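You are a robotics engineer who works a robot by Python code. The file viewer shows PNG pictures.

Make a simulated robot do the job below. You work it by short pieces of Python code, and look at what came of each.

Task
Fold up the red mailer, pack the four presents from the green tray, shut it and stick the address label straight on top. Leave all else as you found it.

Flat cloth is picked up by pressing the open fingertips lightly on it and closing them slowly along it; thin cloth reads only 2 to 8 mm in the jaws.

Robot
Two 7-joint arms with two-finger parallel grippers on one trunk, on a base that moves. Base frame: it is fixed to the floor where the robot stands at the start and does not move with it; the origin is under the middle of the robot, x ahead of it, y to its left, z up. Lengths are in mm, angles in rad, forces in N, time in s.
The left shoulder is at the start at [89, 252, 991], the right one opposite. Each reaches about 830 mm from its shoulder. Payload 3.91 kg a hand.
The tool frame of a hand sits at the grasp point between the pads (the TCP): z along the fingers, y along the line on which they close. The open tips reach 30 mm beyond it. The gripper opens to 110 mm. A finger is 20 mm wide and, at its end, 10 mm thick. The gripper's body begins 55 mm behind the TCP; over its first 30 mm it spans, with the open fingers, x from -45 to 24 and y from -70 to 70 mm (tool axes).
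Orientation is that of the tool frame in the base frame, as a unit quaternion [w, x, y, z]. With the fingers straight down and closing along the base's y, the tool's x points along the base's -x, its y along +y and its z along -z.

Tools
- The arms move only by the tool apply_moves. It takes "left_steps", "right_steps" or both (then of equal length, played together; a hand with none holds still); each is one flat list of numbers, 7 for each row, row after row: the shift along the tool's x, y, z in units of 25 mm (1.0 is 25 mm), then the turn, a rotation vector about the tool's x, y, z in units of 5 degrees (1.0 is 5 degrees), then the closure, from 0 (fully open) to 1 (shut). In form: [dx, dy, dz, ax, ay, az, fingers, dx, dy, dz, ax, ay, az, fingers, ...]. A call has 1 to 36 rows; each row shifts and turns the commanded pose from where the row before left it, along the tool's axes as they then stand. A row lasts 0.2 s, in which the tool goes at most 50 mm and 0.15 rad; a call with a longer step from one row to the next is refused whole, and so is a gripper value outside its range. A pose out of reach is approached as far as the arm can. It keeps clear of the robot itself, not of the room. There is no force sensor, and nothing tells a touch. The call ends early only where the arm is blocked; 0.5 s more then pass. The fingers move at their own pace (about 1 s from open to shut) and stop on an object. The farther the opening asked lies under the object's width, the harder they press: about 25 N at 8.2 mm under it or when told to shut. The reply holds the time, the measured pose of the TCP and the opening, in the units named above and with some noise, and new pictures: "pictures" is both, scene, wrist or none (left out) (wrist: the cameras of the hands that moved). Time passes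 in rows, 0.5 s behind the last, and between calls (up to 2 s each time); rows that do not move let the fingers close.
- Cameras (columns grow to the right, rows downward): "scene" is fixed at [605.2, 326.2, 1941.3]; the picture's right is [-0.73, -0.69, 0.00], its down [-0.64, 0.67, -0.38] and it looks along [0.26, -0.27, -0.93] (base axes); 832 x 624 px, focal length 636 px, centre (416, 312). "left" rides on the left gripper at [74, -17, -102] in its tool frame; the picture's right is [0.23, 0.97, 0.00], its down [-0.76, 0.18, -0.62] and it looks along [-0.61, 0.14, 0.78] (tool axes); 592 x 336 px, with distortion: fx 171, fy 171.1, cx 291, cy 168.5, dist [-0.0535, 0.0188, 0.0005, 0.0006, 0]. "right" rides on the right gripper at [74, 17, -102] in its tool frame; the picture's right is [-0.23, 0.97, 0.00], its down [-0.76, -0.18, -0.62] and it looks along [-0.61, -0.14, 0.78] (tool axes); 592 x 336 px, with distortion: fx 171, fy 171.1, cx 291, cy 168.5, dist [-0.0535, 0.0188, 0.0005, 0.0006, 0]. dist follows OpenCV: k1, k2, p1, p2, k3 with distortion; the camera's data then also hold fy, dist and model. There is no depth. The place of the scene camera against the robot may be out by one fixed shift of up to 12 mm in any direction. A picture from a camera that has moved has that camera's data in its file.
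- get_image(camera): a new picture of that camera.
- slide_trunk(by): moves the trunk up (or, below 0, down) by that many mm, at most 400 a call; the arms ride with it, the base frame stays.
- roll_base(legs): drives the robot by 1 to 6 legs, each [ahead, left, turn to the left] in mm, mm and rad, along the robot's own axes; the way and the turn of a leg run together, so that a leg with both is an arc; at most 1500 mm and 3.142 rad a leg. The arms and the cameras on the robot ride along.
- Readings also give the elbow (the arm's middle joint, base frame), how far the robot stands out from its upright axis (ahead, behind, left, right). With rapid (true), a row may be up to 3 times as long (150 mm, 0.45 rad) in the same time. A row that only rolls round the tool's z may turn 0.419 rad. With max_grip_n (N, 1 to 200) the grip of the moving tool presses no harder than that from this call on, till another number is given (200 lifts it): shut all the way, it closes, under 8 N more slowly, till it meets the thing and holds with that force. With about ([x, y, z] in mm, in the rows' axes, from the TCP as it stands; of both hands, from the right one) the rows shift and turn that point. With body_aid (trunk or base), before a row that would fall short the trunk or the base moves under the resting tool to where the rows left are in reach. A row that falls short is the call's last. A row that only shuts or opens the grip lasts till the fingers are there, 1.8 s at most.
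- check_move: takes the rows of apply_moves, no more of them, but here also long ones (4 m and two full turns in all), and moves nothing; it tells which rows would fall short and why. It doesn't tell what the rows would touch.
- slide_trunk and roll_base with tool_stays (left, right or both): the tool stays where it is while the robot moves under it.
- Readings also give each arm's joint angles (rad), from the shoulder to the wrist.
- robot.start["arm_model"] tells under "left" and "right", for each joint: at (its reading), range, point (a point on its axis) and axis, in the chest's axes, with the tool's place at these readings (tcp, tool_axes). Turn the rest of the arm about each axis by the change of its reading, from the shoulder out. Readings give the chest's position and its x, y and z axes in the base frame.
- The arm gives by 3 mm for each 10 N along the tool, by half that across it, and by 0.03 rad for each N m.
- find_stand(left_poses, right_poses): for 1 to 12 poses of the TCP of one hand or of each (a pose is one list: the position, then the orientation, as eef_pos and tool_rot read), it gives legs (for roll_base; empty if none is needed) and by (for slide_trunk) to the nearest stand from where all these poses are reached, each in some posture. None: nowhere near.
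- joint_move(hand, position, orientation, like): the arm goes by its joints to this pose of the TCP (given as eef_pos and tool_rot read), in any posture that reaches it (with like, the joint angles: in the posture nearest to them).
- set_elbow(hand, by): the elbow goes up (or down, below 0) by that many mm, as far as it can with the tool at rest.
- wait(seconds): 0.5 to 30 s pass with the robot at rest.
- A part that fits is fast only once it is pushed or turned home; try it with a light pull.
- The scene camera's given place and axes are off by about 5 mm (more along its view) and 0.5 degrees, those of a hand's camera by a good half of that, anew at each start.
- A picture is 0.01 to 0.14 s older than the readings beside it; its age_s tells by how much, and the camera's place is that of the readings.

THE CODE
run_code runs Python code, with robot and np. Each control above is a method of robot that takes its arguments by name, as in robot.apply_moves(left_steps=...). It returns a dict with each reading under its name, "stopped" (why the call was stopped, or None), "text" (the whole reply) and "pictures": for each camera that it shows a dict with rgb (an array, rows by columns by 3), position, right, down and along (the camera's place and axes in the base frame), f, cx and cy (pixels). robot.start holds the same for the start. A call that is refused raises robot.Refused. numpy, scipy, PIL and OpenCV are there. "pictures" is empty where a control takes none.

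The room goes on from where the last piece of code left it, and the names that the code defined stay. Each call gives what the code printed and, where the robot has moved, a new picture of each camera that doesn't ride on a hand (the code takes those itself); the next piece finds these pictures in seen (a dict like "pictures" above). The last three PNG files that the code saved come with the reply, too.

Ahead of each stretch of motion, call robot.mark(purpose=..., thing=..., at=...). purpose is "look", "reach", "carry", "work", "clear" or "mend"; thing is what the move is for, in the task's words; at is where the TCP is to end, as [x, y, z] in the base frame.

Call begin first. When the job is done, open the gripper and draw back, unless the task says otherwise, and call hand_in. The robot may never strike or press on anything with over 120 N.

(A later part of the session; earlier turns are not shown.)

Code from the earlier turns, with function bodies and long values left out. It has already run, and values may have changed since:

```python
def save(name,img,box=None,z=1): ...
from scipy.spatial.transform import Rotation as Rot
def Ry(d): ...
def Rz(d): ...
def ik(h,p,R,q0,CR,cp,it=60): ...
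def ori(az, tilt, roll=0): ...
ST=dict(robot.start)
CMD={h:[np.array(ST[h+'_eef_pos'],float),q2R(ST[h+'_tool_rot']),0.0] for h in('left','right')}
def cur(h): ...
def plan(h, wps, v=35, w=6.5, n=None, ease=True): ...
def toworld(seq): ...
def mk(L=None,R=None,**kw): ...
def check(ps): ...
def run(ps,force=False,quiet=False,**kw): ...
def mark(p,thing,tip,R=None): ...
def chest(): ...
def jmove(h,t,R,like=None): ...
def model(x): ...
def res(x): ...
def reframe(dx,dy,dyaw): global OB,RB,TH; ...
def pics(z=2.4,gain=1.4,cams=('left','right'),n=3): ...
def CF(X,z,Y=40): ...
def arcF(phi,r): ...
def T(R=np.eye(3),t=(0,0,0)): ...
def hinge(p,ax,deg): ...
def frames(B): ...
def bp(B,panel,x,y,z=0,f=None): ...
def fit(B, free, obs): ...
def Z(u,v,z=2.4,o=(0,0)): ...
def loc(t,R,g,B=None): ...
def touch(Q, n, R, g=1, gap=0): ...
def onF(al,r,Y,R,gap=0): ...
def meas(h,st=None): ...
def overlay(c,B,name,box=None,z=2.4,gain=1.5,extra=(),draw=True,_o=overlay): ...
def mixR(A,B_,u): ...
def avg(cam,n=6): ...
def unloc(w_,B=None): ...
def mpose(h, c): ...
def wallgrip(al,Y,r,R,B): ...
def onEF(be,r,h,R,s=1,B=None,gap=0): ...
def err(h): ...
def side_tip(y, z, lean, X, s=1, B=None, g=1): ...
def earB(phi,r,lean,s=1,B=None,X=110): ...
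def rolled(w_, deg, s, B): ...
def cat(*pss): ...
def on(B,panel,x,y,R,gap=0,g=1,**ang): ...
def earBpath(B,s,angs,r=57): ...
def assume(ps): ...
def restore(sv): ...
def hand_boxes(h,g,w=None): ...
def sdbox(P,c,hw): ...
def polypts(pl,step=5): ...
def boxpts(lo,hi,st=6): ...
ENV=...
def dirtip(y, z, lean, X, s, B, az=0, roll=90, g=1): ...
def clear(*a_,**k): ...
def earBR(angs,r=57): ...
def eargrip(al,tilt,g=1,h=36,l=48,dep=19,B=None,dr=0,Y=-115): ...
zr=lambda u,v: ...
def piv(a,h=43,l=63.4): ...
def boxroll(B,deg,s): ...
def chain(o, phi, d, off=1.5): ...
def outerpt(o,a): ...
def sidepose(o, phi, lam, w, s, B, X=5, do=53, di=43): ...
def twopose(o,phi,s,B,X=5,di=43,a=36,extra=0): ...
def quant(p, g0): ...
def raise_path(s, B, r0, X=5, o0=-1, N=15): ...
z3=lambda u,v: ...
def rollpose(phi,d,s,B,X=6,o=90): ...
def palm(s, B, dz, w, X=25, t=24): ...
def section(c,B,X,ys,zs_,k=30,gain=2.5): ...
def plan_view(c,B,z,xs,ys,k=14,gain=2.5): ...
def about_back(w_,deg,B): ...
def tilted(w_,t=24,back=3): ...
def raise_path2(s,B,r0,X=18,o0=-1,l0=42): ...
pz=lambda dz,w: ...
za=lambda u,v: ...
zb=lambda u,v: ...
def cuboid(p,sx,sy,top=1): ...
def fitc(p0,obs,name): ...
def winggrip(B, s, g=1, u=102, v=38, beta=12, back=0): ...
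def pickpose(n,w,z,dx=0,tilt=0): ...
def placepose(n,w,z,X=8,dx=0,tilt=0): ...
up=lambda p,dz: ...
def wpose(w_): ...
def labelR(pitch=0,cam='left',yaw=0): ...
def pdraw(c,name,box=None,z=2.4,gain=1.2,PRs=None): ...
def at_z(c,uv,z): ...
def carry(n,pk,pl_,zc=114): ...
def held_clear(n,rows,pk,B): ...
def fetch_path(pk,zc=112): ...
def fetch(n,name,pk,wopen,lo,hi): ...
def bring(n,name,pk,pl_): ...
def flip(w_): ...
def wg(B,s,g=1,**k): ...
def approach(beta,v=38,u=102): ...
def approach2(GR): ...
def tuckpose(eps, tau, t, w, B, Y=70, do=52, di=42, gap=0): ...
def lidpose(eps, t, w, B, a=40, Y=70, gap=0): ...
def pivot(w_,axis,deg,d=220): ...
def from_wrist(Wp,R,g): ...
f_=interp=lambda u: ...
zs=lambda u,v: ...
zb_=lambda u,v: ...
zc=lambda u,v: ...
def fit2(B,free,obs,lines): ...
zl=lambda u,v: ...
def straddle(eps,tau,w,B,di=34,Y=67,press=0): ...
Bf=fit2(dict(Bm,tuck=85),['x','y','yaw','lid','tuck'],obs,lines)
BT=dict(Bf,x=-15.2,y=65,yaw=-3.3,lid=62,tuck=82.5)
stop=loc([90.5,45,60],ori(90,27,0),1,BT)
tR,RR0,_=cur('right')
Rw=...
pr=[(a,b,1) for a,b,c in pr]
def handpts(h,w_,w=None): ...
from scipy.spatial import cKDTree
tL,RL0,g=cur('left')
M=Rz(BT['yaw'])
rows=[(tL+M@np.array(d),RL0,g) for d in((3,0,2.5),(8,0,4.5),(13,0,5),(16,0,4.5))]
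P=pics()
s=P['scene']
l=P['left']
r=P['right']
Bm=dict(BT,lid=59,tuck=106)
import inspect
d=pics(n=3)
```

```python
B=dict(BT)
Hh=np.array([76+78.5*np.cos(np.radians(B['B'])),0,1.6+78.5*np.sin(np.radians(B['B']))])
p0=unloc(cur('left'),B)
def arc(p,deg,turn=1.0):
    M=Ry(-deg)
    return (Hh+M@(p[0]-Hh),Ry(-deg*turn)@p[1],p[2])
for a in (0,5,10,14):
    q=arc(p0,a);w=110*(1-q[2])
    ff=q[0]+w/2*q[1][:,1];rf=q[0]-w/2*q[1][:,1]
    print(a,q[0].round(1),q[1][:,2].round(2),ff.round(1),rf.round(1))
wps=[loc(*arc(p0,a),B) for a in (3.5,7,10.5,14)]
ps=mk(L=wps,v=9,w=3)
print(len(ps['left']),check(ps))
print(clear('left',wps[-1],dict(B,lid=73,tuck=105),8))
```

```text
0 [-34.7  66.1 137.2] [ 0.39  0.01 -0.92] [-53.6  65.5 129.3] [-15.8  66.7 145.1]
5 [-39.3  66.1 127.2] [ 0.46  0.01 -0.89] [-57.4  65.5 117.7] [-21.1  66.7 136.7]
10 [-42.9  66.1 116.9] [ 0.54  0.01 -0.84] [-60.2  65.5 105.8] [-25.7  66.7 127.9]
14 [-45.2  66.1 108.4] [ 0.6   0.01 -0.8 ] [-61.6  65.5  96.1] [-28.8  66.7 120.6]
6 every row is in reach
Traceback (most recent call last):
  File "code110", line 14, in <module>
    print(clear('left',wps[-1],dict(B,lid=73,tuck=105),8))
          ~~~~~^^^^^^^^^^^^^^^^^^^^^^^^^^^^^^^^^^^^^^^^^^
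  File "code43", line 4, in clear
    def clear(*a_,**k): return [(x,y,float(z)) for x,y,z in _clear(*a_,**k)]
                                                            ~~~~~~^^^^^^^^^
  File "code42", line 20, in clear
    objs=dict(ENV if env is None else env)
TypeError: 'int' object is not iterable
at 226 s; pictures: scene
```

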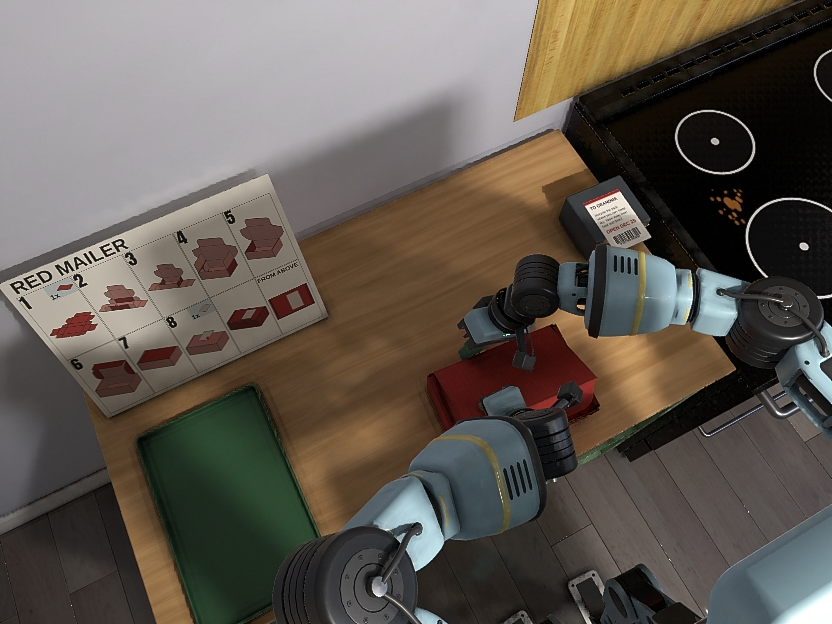

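```python
mark('work','red mailer lid',wps[-1][0],wps[-1][1])
run(ps)
print(err('left').round(1),err('right').round(1))
d=pics(n=3)
save('c.png',np.clip(d['scene']['rgb'][280:480,380:640]*1.3,0,255).astype(np.uint8),z=4)
```

```text
left tip [-57.6 132.4 111. ] err [-0.9 -1.1  2.8] rot [-0.1  0.3 -0.4] open 41.2 q [2.248, 0.316, -2.274, 2.26, -2.306, 1.145, 0.586] elb [-160.  380.  482.]
right tip [ 81.7 105.   65.5] err [3.8 0.1 5.4] rot [ 0.3 -0.2 -0.3] open 0.0 q [1.679, 0.131, -1.646, 1.037, 1.773, -1.011, 0.88] elb [-132. -222.  315.]
t 227.5 stopped None
[-0.9 -1.1  2.8] [3.8 0.1 5.4]
at 227 s; pictures: scene, a.png, b.png, c.png
```

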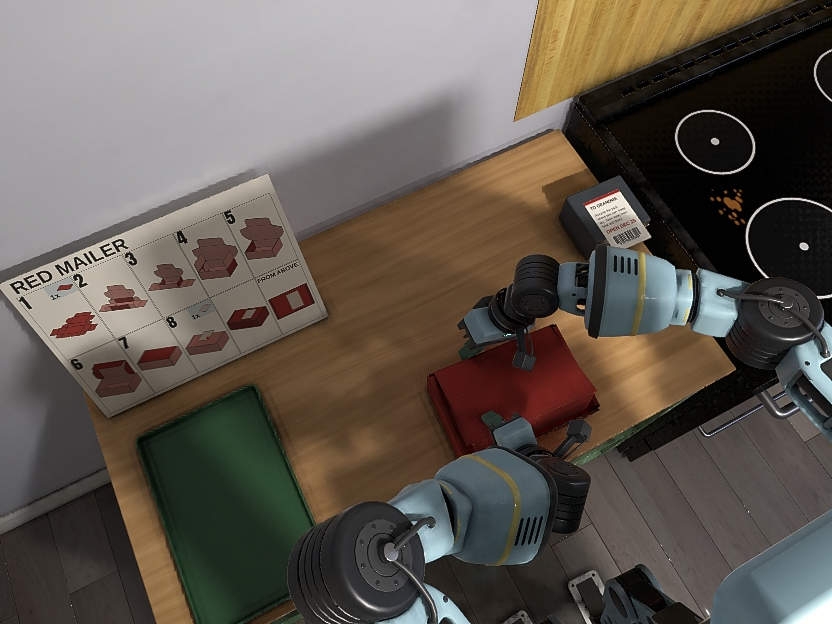

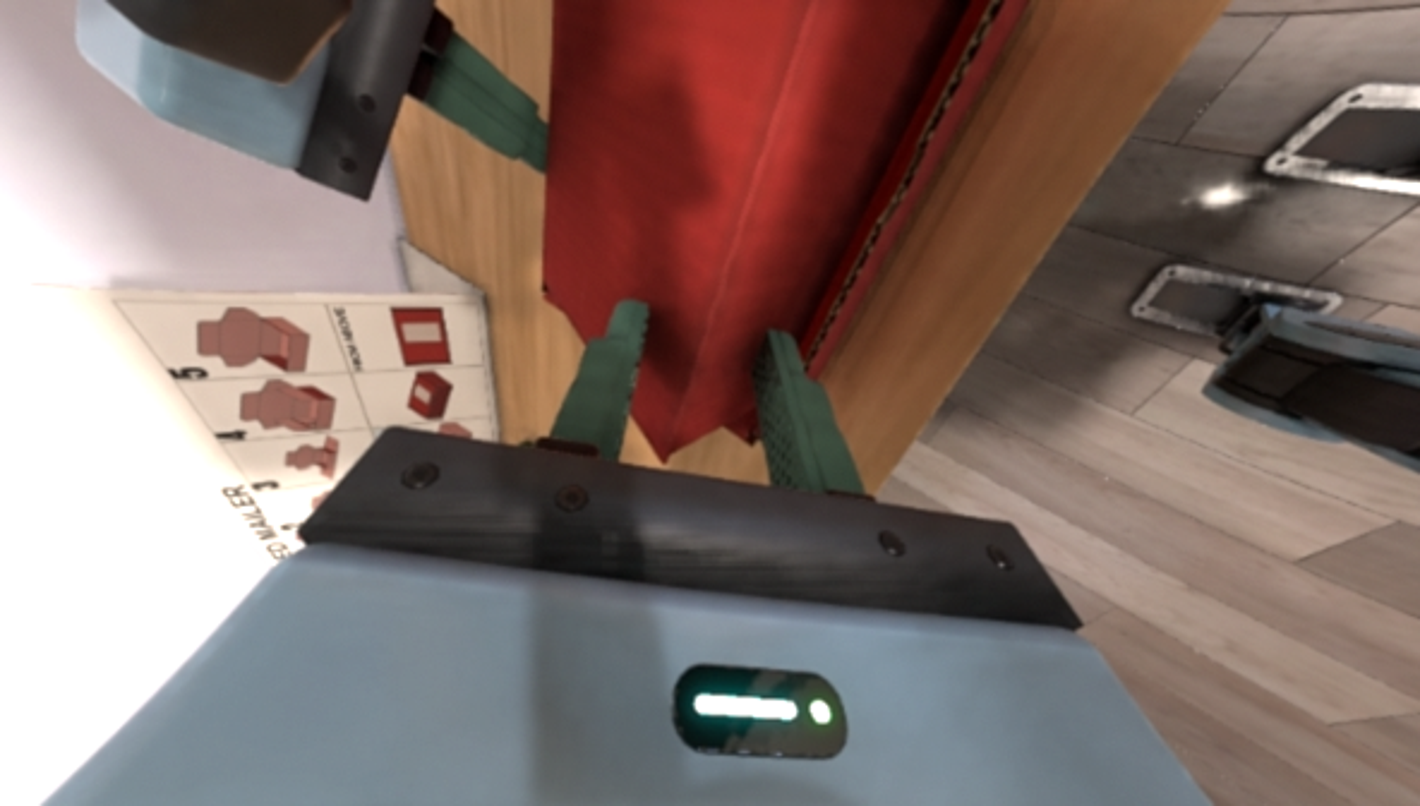

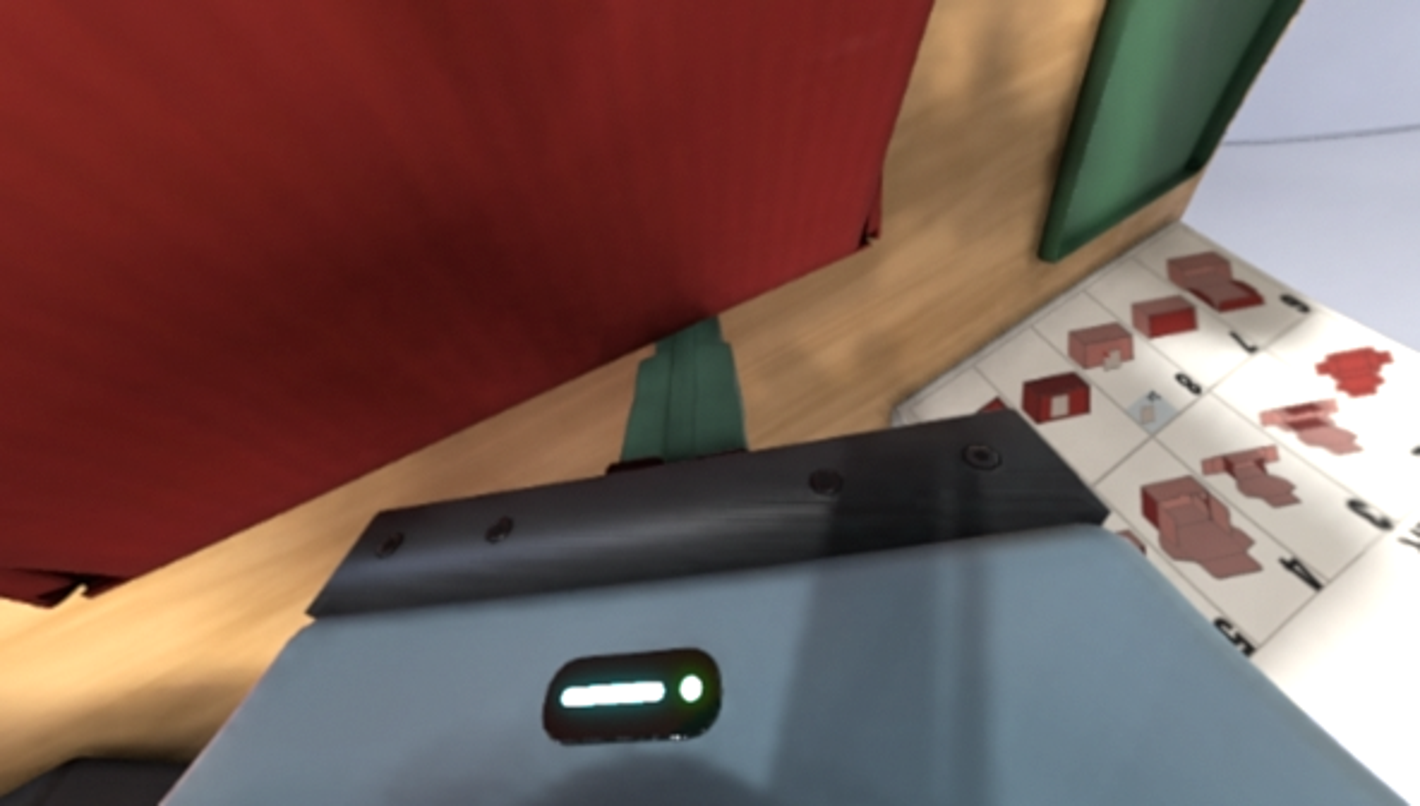

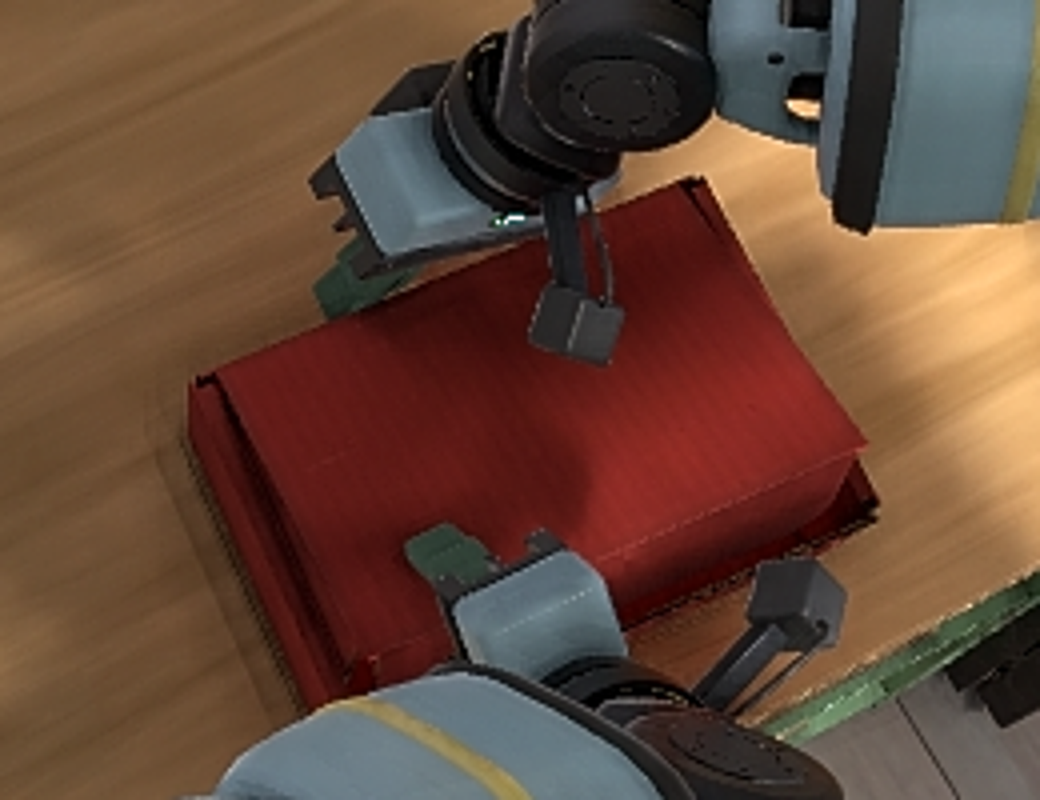

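```python
OFF=np.array([0,0,2.5])
def lp(eps,t,w,a=33,Y=65.5):
    p=lidpose(eps,t,w,B,a=a,Y=Y);return (p[0]-OFF,p[1],p[2])
w1=[lp(20,30,55),lp(18,23,76)]
w2=[lp(11,20,76),lp(4,18,76),lp(-0.6,18,76)]
p1=plan('left',w1,n=5)
sv=CMD['left'];CMD['left']=list(toworld([p1[-1]])[0]);p2=plan('left',w2,n=7);CMD['left']=sv
ps={'left':p1+p2}
for p in ps['left']:
    q=unloc(p,B);w=110*(1-q[2]);c=q[1][:,1]
    print((q[0]+OFF+w/2*c).round(1),(q[0]+OFF+(w/2+10)*c).round(1),(q[0]+OFF-w/2*c).round(1),round(w,1))
print(check(ps))
```

```text
[-66.2  65.4  97. ] [-74.5  65.2  91.3] [-29.1  66.4 122.7] 45.2
[-74.7  65.5  94.3] [-83.2  65.4  89.1] [-30.2  65.8 121.4] 52.1
[-84.7  65.4  91.4] [-93.6  65.4  86.7] [-30.9  65.4 120. ] 61.0
[-96.5  65.4  88.4] [-105.6   65.4   84.3] [-31.6  65.4 118.1] 71.4
[-102.1   65.5   87.2] [-111.3   65.5   83.3] [-32.1  65.5 116.9] 76.0
[-103.4   65.5   85.3] [-112.7   65.5   81.5] [-33.1  65.5 114.1] 76.0
[-105.5   65.5   81.4] [-114.9   65.5   77.8] [-34.6  65.5 108.7] 76.0
[-107.4   65.5   76.8] [-116.8   65.5   73.4] [-35.9  65.5 102.6] 76.0
[-109.1   65.5   70.9] [-118.6   65.5   67.7] [-37.2  65.5  95.5] 76.0
[-110.1   65.5   64.7] [-119.6   65.5   61.6] [-37.8  65.5  88.2] 76.0
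[-110.4   65.5   59.5] [-119.9   65.5   56.4] [-38.1  65.5  83. ] 76.0
[-110.4   65.5   56.6] [-119.9   65.5   53.5] [-38.1  65.5  80.1] 76.0
every row is in reach
at 227 s; pictures: scene
```

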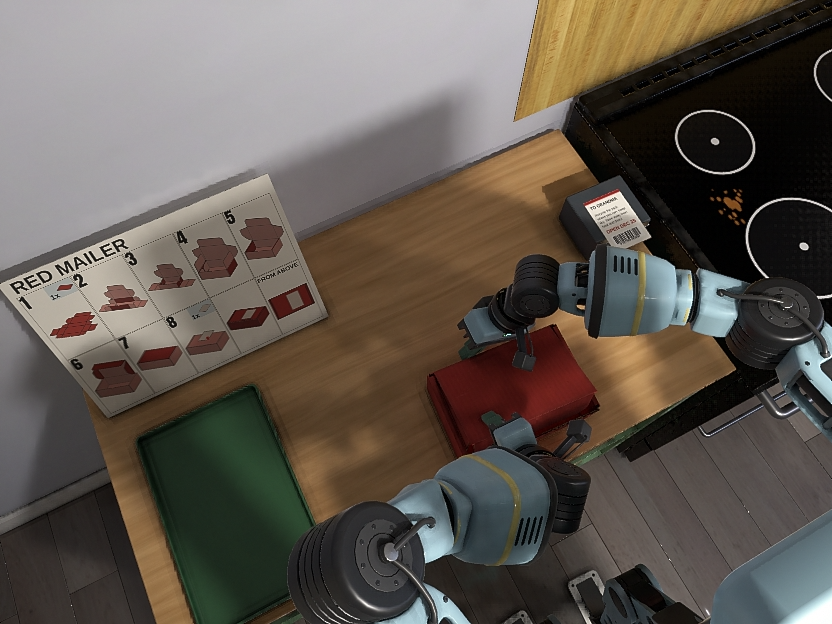

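```python
mark('work','red mailer lid',ps['left'][-1][0],ps['left'][-1][1])
p2a=None
sv=CMD['left'];CMD['left']=list(toworld([p1[-1]])[0]);p2a=plan('left',[lp(11,20,76),lp(5,18.3,76)],n=5);CMD['left']=sv
run({'left':p1+p2a})
print(err('left').round(1),err('right').round(1))
d=pics(n=3)
save('c.png',np.clip(d['scene']['rgb'][280:480,380:640]*1.3,0,255).astype(np.uint8),z=4)
```

```text
left tip [-84.2 135.5  79.9] err [0.7 0.9 3. ] rot [ 0.  -0.2 -0.2] open 75.8 q [2.225, 0.344, -2.248, 2.155, -1.941, 0.984, 0.267] elb [-157.  387.  470.]
right tip [ 77.9 105.4  64.6] err [0.1 0.5 4.5] rot [ 0.4 -0.2 -0. ] open 0.0 q [1.686, 0.134, -1.646, 1.051, 1.773, -1.014, 0.887] elb [-131. -223.  312.]
t 229.9 stopped None
[0.7 0.9 3. ] [0.1 0.5 4.5]
at 230 s; pictures: scene, a.png, b.png, c.png
```

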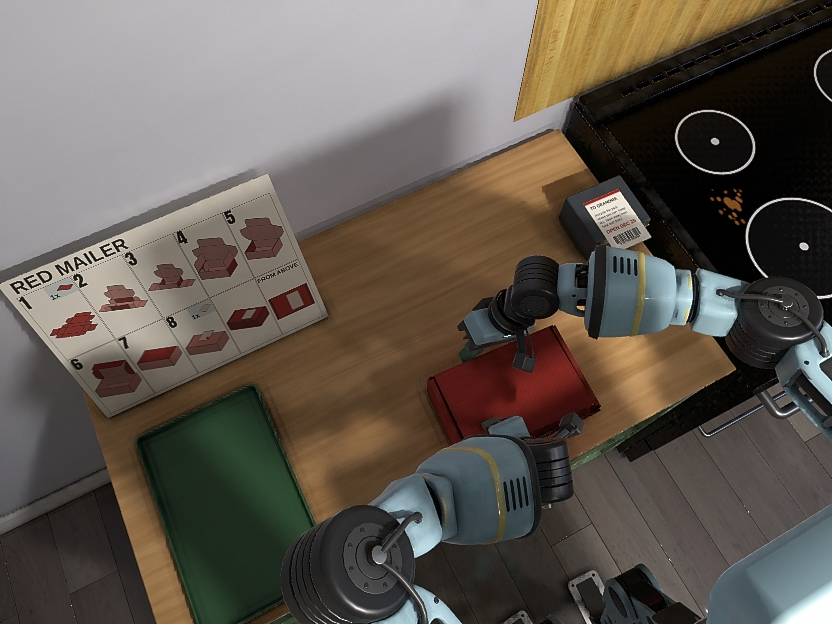

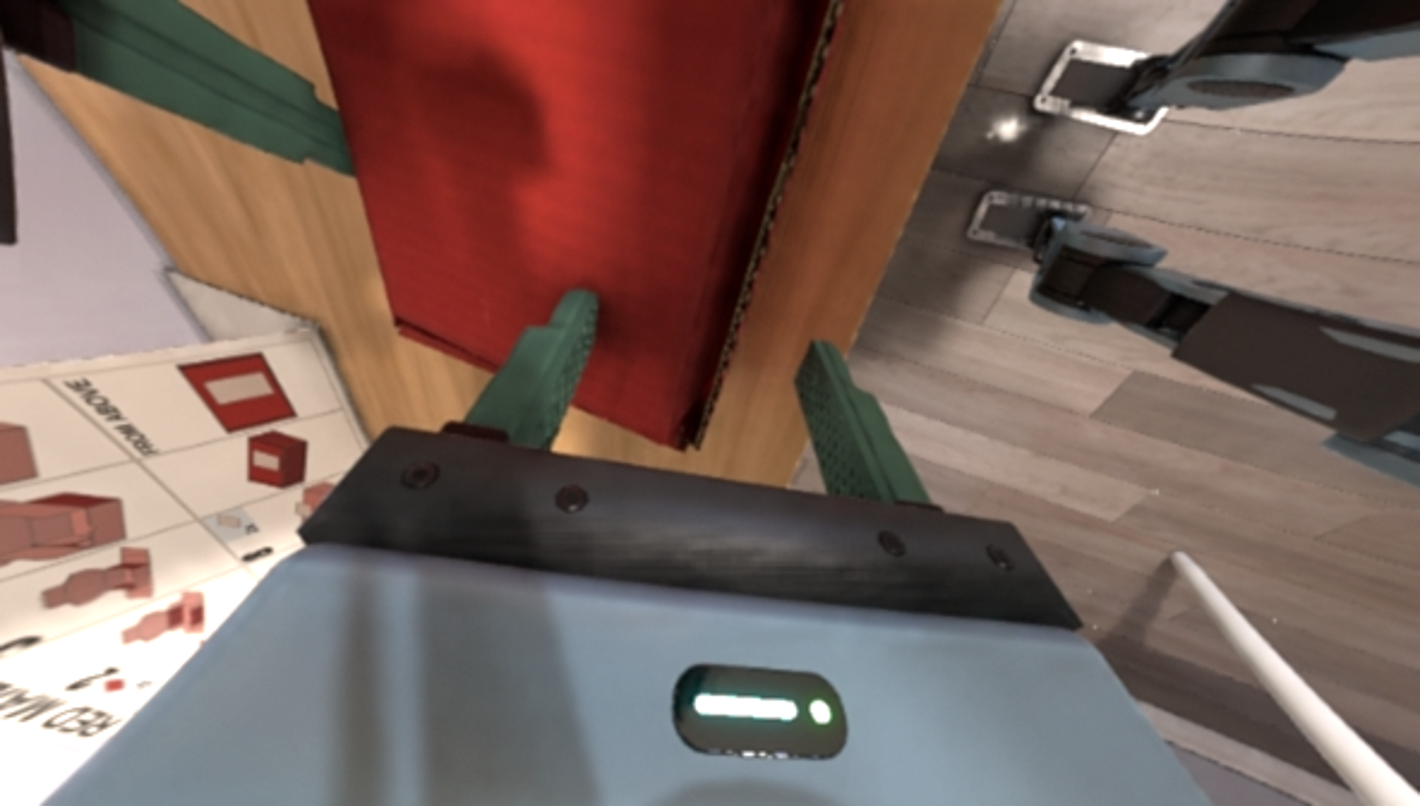

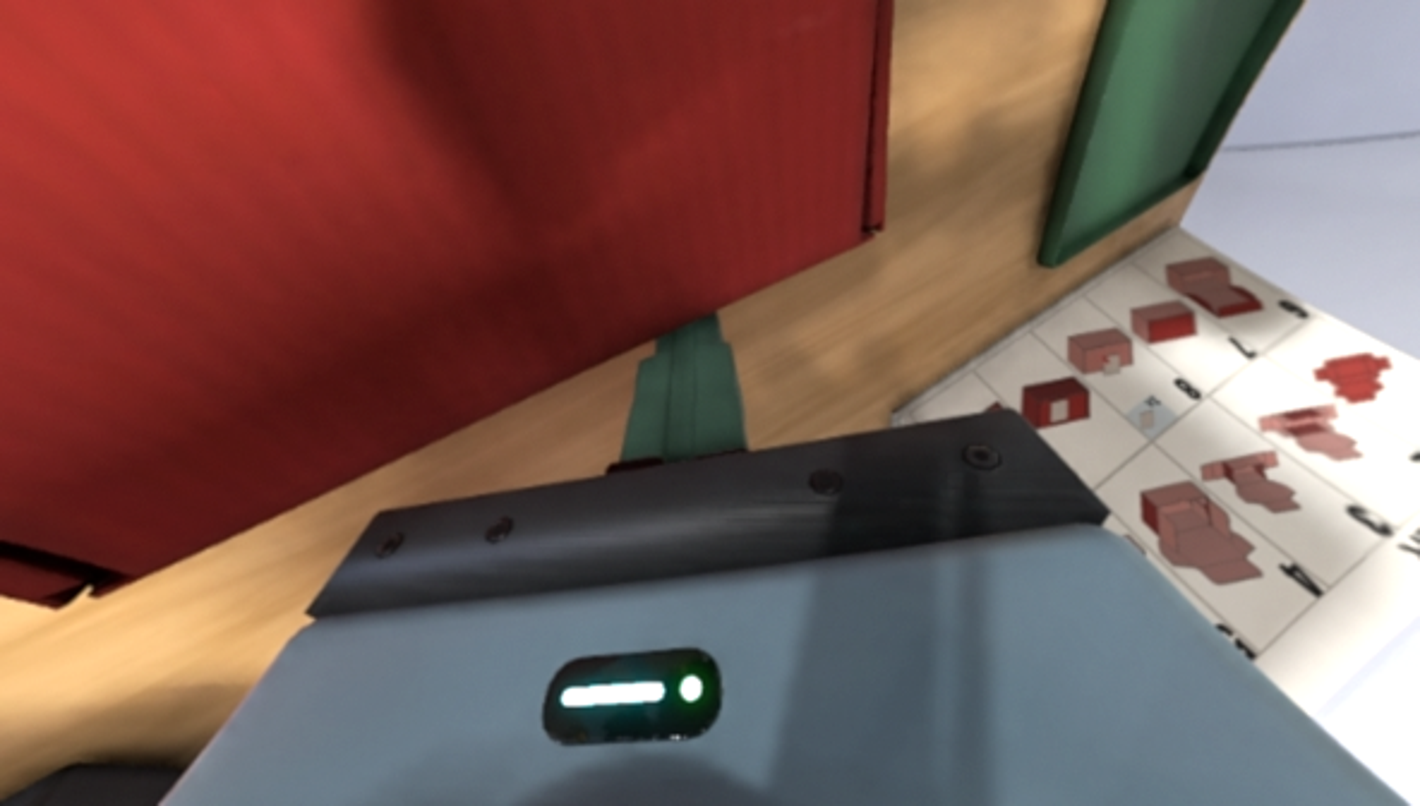

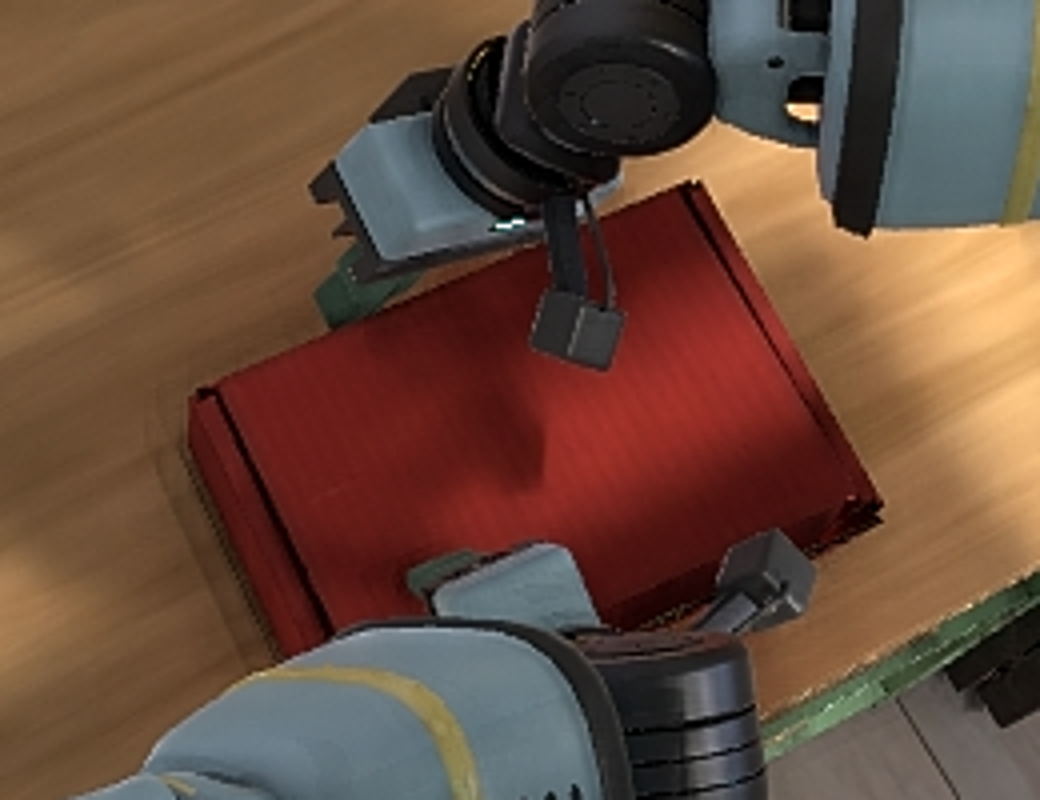

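```python
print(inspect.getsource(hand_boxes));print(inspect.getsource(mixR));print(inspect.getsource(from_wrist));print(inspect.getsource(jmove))
print({k:(np.min(v,0).round(),np.max(v,0).round()) for k,v in ENV.items()})
am=robot.start['arm_model']['right'];print(am)
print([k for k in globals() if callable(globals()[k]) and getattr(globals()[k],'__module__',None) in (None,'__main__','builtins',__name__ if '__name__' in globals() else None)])
```

```text
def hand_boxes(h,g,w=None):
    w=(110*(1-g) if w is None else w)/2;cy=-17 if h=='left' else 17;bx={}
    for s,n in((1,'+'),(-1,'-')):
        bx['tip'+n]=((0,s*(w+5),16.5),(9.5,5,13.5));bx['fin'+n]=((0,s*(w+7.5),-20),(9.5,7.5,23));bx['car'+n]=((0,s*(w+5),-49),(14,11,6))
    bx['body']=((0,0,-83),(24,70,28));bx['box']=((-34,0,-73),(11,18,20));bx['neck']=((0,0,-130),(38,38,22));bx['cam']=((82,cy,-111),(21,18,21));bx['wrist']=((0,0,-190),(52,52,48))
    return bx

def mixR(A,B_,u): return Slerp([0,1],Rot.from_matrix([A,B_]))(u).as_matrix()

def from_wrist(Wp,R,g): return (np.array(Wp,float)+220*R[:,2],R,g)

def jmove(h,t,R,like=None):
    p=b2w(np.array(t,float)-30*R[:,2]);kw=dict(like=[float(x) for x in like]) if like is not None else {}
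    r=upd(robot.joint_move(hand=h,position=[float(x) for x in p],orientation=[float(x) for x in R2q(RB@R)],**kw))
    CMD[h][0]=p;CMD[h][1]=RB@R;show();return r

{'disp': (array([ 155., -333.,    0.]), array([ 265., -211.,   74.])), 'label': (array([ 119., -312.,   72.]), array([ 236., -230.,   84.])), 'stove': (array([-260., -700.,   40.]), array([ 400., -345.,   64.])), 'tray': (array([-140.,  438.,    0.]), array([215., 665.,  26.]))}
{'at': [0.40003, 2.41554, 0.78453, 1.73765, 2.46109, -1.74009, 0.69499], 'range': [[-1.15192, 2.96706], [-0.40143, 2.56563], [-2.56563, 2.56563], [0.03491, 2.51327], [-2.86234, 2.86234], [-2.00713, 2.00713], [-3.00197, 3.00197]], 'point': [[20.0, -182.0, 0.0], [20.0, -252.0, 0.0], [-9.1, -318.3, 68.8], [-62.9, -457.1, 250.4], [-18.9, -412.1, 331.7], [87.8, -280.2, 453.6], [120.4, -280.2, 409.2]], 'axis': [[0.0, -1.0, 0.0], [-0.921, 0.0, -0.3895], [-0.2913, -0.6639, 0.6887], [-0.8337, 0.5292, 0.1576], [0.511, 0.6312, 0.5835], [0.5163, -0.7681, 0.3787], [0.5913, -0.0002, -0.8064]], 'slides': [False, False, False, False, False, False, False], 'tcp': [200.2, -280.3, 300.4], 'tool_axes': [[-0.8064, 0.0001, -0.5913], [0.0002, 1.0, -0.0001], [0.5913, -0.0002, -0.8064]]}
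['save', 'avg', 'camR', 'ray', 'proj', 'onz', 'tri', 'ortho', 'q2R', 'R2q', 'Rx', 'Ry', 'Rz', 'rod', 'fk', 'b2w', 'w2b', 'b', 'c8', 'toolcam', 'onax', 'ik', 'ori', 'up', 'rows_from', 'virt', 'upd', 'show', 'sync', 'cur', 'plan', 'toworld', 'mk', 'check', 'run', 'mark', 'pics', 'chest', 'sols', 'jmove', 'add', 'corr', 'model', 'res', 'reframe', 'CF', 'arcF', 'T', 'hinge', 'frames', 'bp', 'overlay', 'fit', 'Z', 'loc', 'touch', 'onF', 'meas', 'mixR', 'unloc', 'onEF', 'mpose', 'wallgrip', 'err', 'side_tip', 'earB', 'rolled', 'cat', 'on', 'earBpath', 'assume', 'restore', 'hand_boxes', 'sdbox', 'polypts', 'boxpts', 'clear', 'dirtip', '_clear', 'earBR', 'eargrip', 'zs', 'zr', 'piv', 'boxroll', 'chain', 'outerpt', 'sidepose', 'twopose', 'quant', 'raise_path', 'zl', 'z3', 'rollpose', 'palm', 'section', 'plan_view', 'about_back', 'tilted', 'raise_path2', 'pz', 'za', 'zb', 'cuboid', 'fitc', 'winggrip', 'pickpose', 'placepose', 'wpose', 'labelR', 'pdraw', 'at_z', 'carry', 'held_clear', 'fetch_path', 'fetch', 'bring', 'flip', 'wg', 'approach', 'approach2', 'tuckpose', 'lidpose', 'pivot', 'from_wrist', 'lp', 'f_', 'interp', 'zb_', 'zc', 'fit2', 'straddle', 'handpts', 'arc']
at 230 s; pictures: none, as the robot has not moved
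```

```python
cR=cur('right');Rl=labelR(3)
print(np.degrees(Rot.from_matrix(cR[1].T@Rl).magnitude()))
g30=1-30/110
def track(h,path,q=None,every=1):
    CRb,cpb=chest();q=np.array(ST[h+'_joint angles'] if q is None else q,float)
    for i,(t,R,g) in enumerate(path):
        q,e,pts=ik(h,t-30*R[:,2],R,q,CRb,cpb,12)
        if i%every==0 or i==len(path)-1: print(i,t.round(),'e',round(e,1),'q',q.round(2),'elb',pts[3].round(),'wr',pts[5].round())
    return q
wR=[((90,92,92),cR[1],1),((100,20,140),mixR(cR[1],Rl,.15),1),((85,-150,150),mixR(cR[1],Rl,.6),.85),((62,-272,108),Rl,g30)]
pR=plan('right',wR,v=32,w=7)
print(len(pR));print(check({'right':pR}))
q=track('right',pR,every=2)
Bc=dict(BT,x=-17,lid=90,tuck=85)
for p in pR: 
    c_=clear('right',p,Bc,lim=12)
    if c_: print(p[0].round(),c_)
pin=(np.array([135,-272,72.]),Rl,g30)
print(check({'right':pR+[(np.array([100,-272,80.]),Rl,g30),pin]}))
```

```text
101.93646965536739
20
every row is in reach
0 [ 84. 100.  76.] e 0.0 q [ 1.68  0.14 -1.59  1.03  1.75 -1.07  0.88] elb [-131. -222.  314.] wr [ 78.   0. 272.]
2 [ 96.  67. 117.] e 0.0 q [ 1.7   0.28 -1.51  1.2   1.66 -1.06  1.  ] elb [-135. -269.  323.] wr [ 72. -40. 307.]
4 [100.  18. 140.] e 0.0 q [ 1.68  0.48 -1.46  1.44  1.54 -0.97  1.17] elb [-154. -334.  321.] wr [ 46. -99. 319.]
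6 [ 98. -28. 145.] e 0.0 q [ 1.61  0.67 -1.43  1.66  1.33 -0.83  1.4 ] elb [-186. -389.  308.] wr [   9. -149.  306.]
8 [ 94. -75. 148.] e 0.0 q [ 1.5   0.83 -1.37  1.83  1.07 -0.72  1.65] elb [-224. -432.  293.] wr [ -29. -192.  287.]
10 [  89. -119.  150.] e 0.0 q [ 1.32  0.95 -1.24  1.95  0.75 -0.65  1.93] elb [-265. -461.  270.] wr [ -65. -226.  264.]
12 [  84. -160.  150.] e 0.0 q [ 1.05  1.   -1.01  2.03  0.41 -0.63  2.18] elb [-307. -475.  239.] wr [ -97. -249.  239.]
14 [  78. -198.  143.] e 0.0 q [ 0.7   0.96 -0.7   2.07  0.1  -0.62  2.35] elb [-352. -470.  192.] wr [-123. -264.  206.]
16 [  71. -234.  129.] e 0.0 q [ 0.39  0.76 -0.37  2.06 -0.12 -0.57  2.35] elb [-405. -430.  126.] wr [-143. -271.  166.]
18 [  64. -265.  112.] e 0.0 q [ 0.22  0.47 -0.14  2.01 -0.24 -0.45  2.24] elb [-447. -357.   72.] wr [-155. -272.  129.]
19 [  62. -272.  108.] e 0.0 q [ 0.2   0.39 -0.08  1.99 -0.24 -0.41  2.18] elb [-455. -333.   61.] wr [-158. -272.  120.]
[ 84. 100.  76.] [('tip+', 'B', 10.7), ('tip-', 'B', 10.7), ('tip+', 'lid', 10.7), ('tip-', 'lid', 10.7)]
every row is in reach
at 230 s; pictures: scene
```

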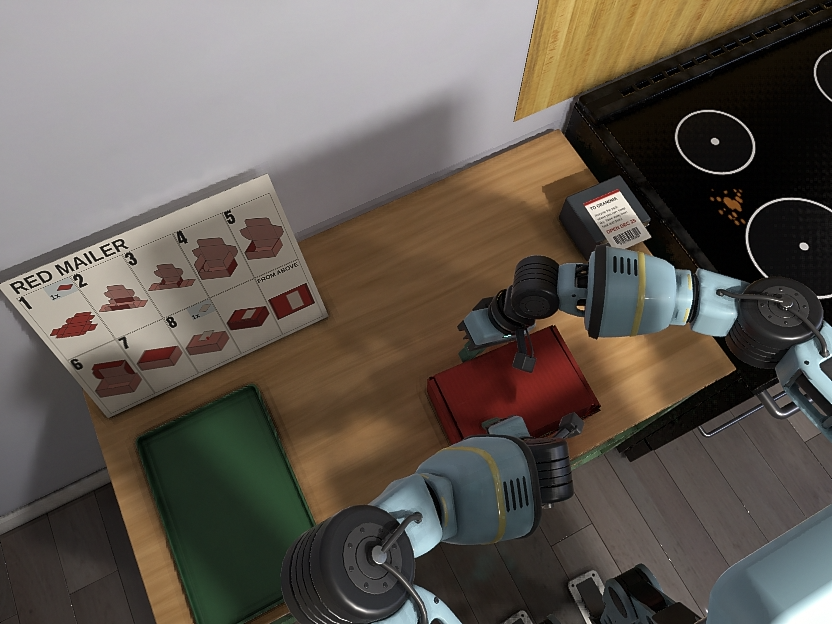

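```python
Rp=labelR(10)
wR=[((90,92,92),cR[1],1),((100,20,140),mixR(cR[1],Rp,.15),1),((85,-150,145),mixR(cR[1],Rp,.6),1),((62,-272,102),Rp,g30)]
pR=quant(plan('right',wR,v=32,w=7),1)
Bn=dict(BT,x=-17.5)
pLp=plan('left',[lp(-0.7,18,76)],n=4)
pL=pLp+[pLp[-1]]*(len(pR)-4)
mark('work','red mailer lid',pL[-1][0],pL[-1][1])
ok=run({'left':pL[:4],'right':pR[:4]},quiet=True) if False else None
run({'left':pL,'right':pR})
d=pics(n=3)
save('c.png',np.clip(d['scene']['rgb'][280:480,380:640]*1.3,0,255).astype(np.uint8),z=4)
```

```text
left tip [-85.4 133.5  68. ] err [ 0.  -1.1  2.3] rot [-0.  -0.3 -0.3] open 75.5 q [2.143, 0.367, -2.215, 2.14, -1.986, 1.028, 0.255] elb [-156.  394.  447.]
right tip [  62.9 -272.8  103.2] err [ 0.9 -0.8  1.2] rot [ 0.2 -0.1 -0. ] open 30.0 q [0.476, 0.935, -0.654, 2.033, -0.508, -0.77, 3.007] elb [-392. -466.  170.]
t 234.2 stopped None
at 234 s; pictures: scene, a.png, b.png, c.png
```

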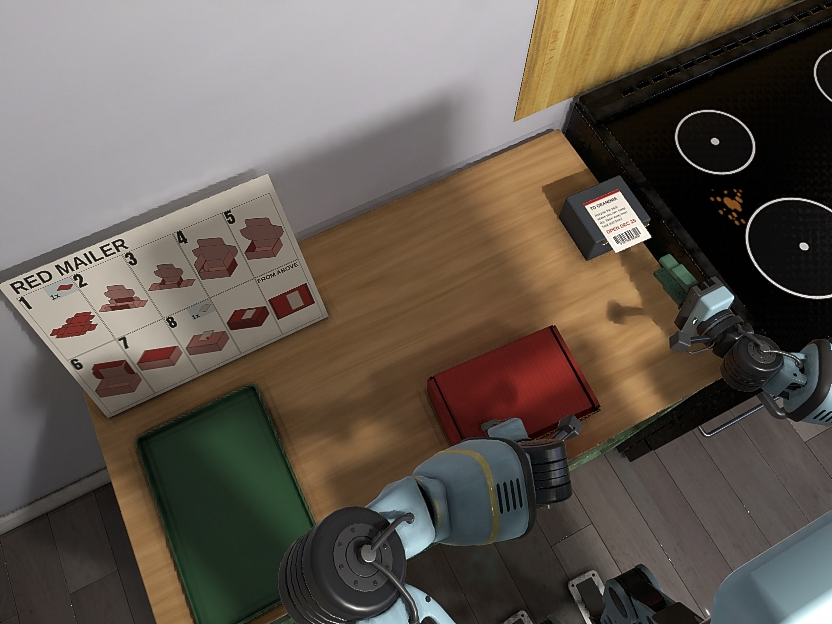

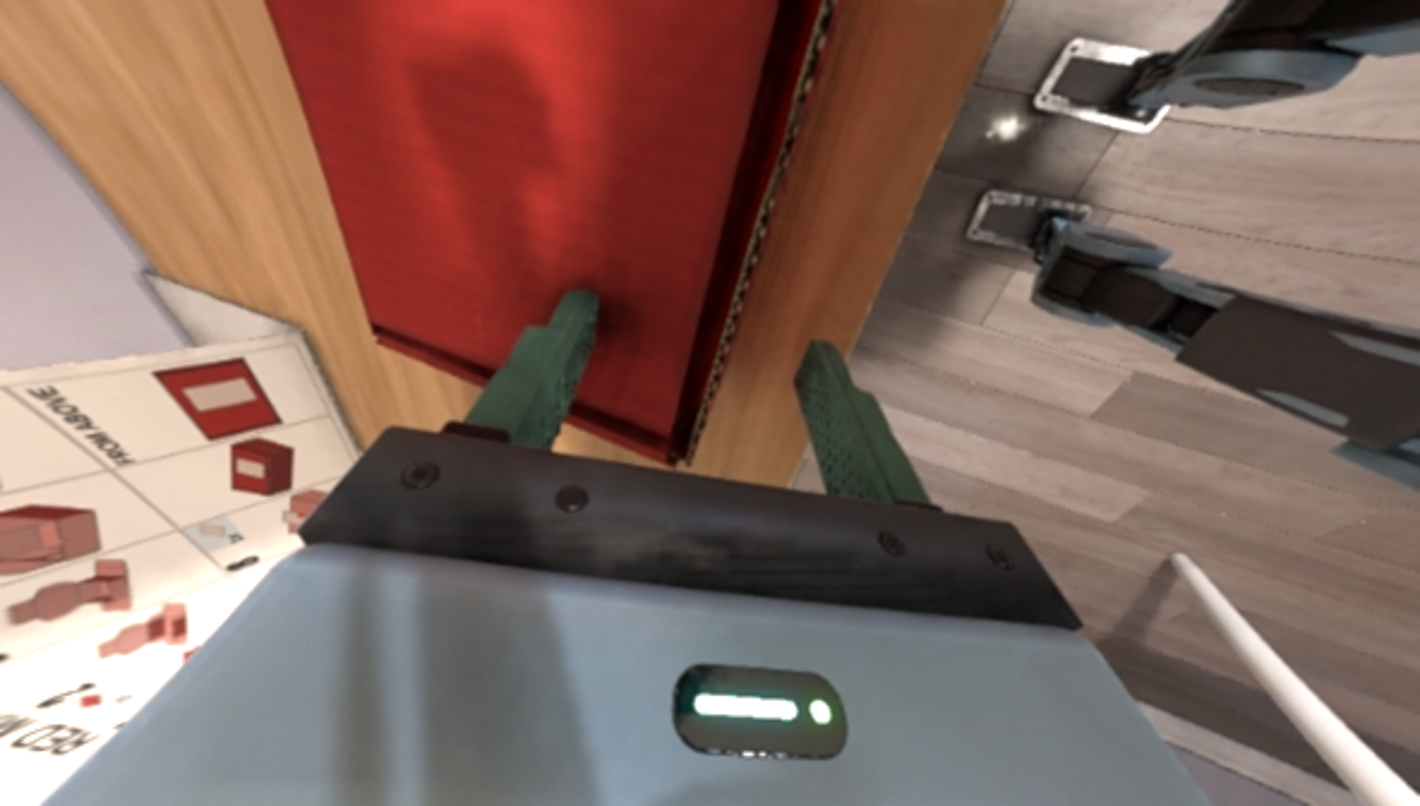

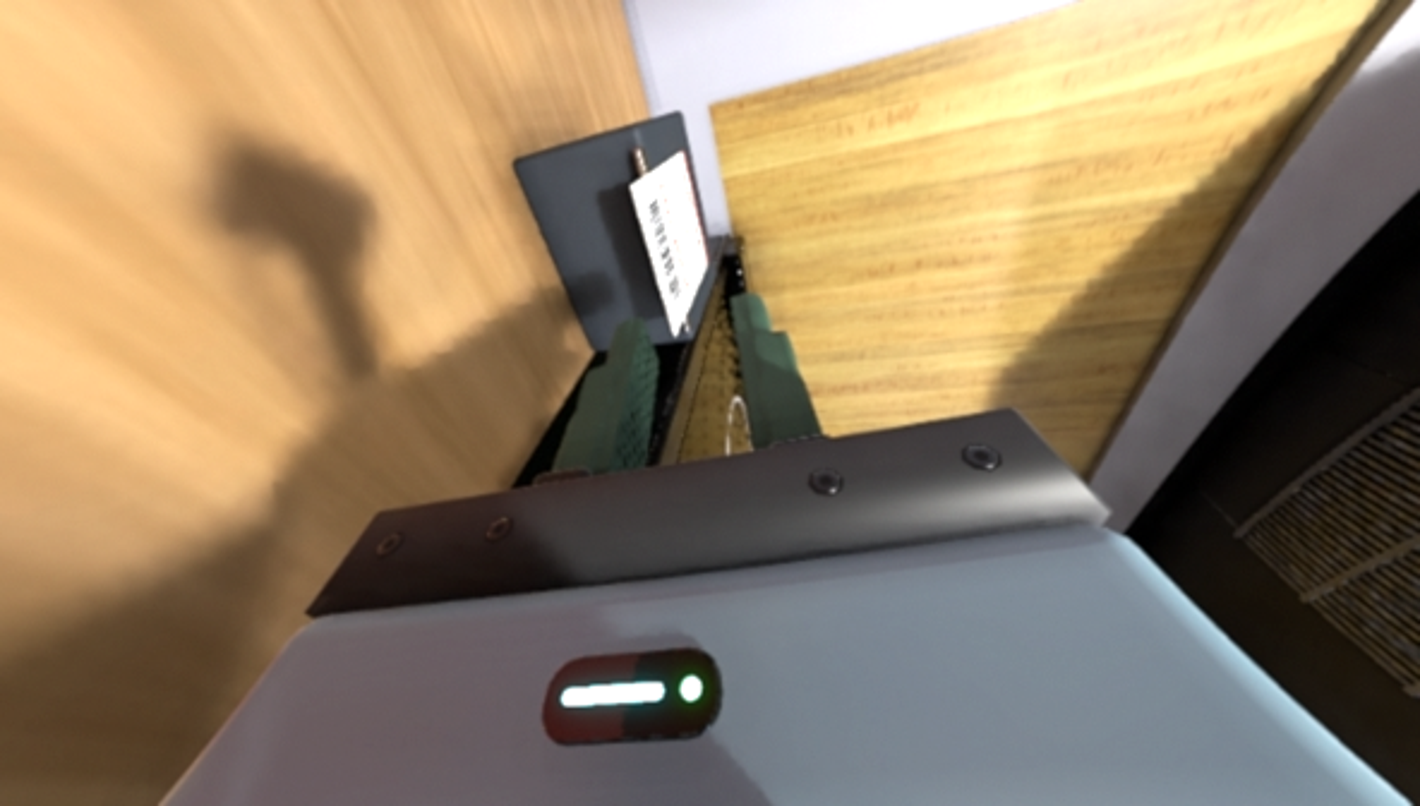

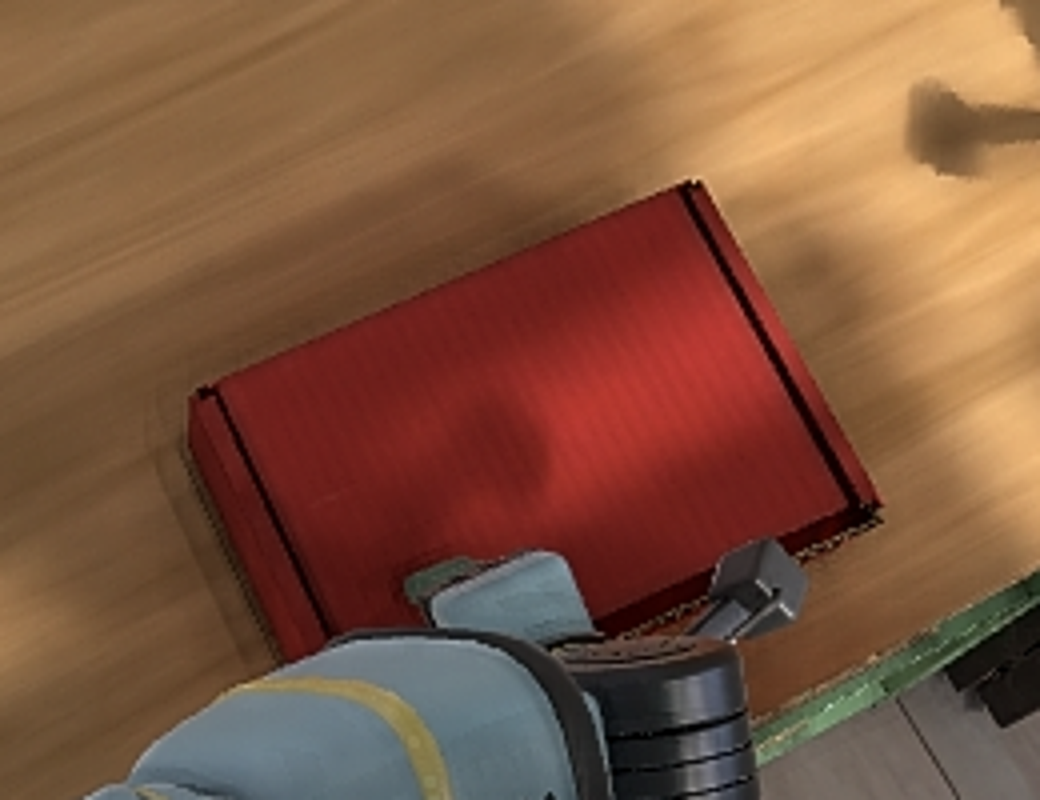

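```python
d=pics(n=6,cams=())
save('a.png',d['right']['rgb'][30:170,200:340].astype(np.uint8),z=8)
save('b.png',d['scene']['rgb'][165:275,550:670].astype(np.uint8),z=9)
save('c.png',np.clip(d['left']['rgb'][0:210,100:380]*1.8,0,255).astype(np.uint8),z=5)
```

```text
at 234 s; pictures: a.png, b.png, c.png
```

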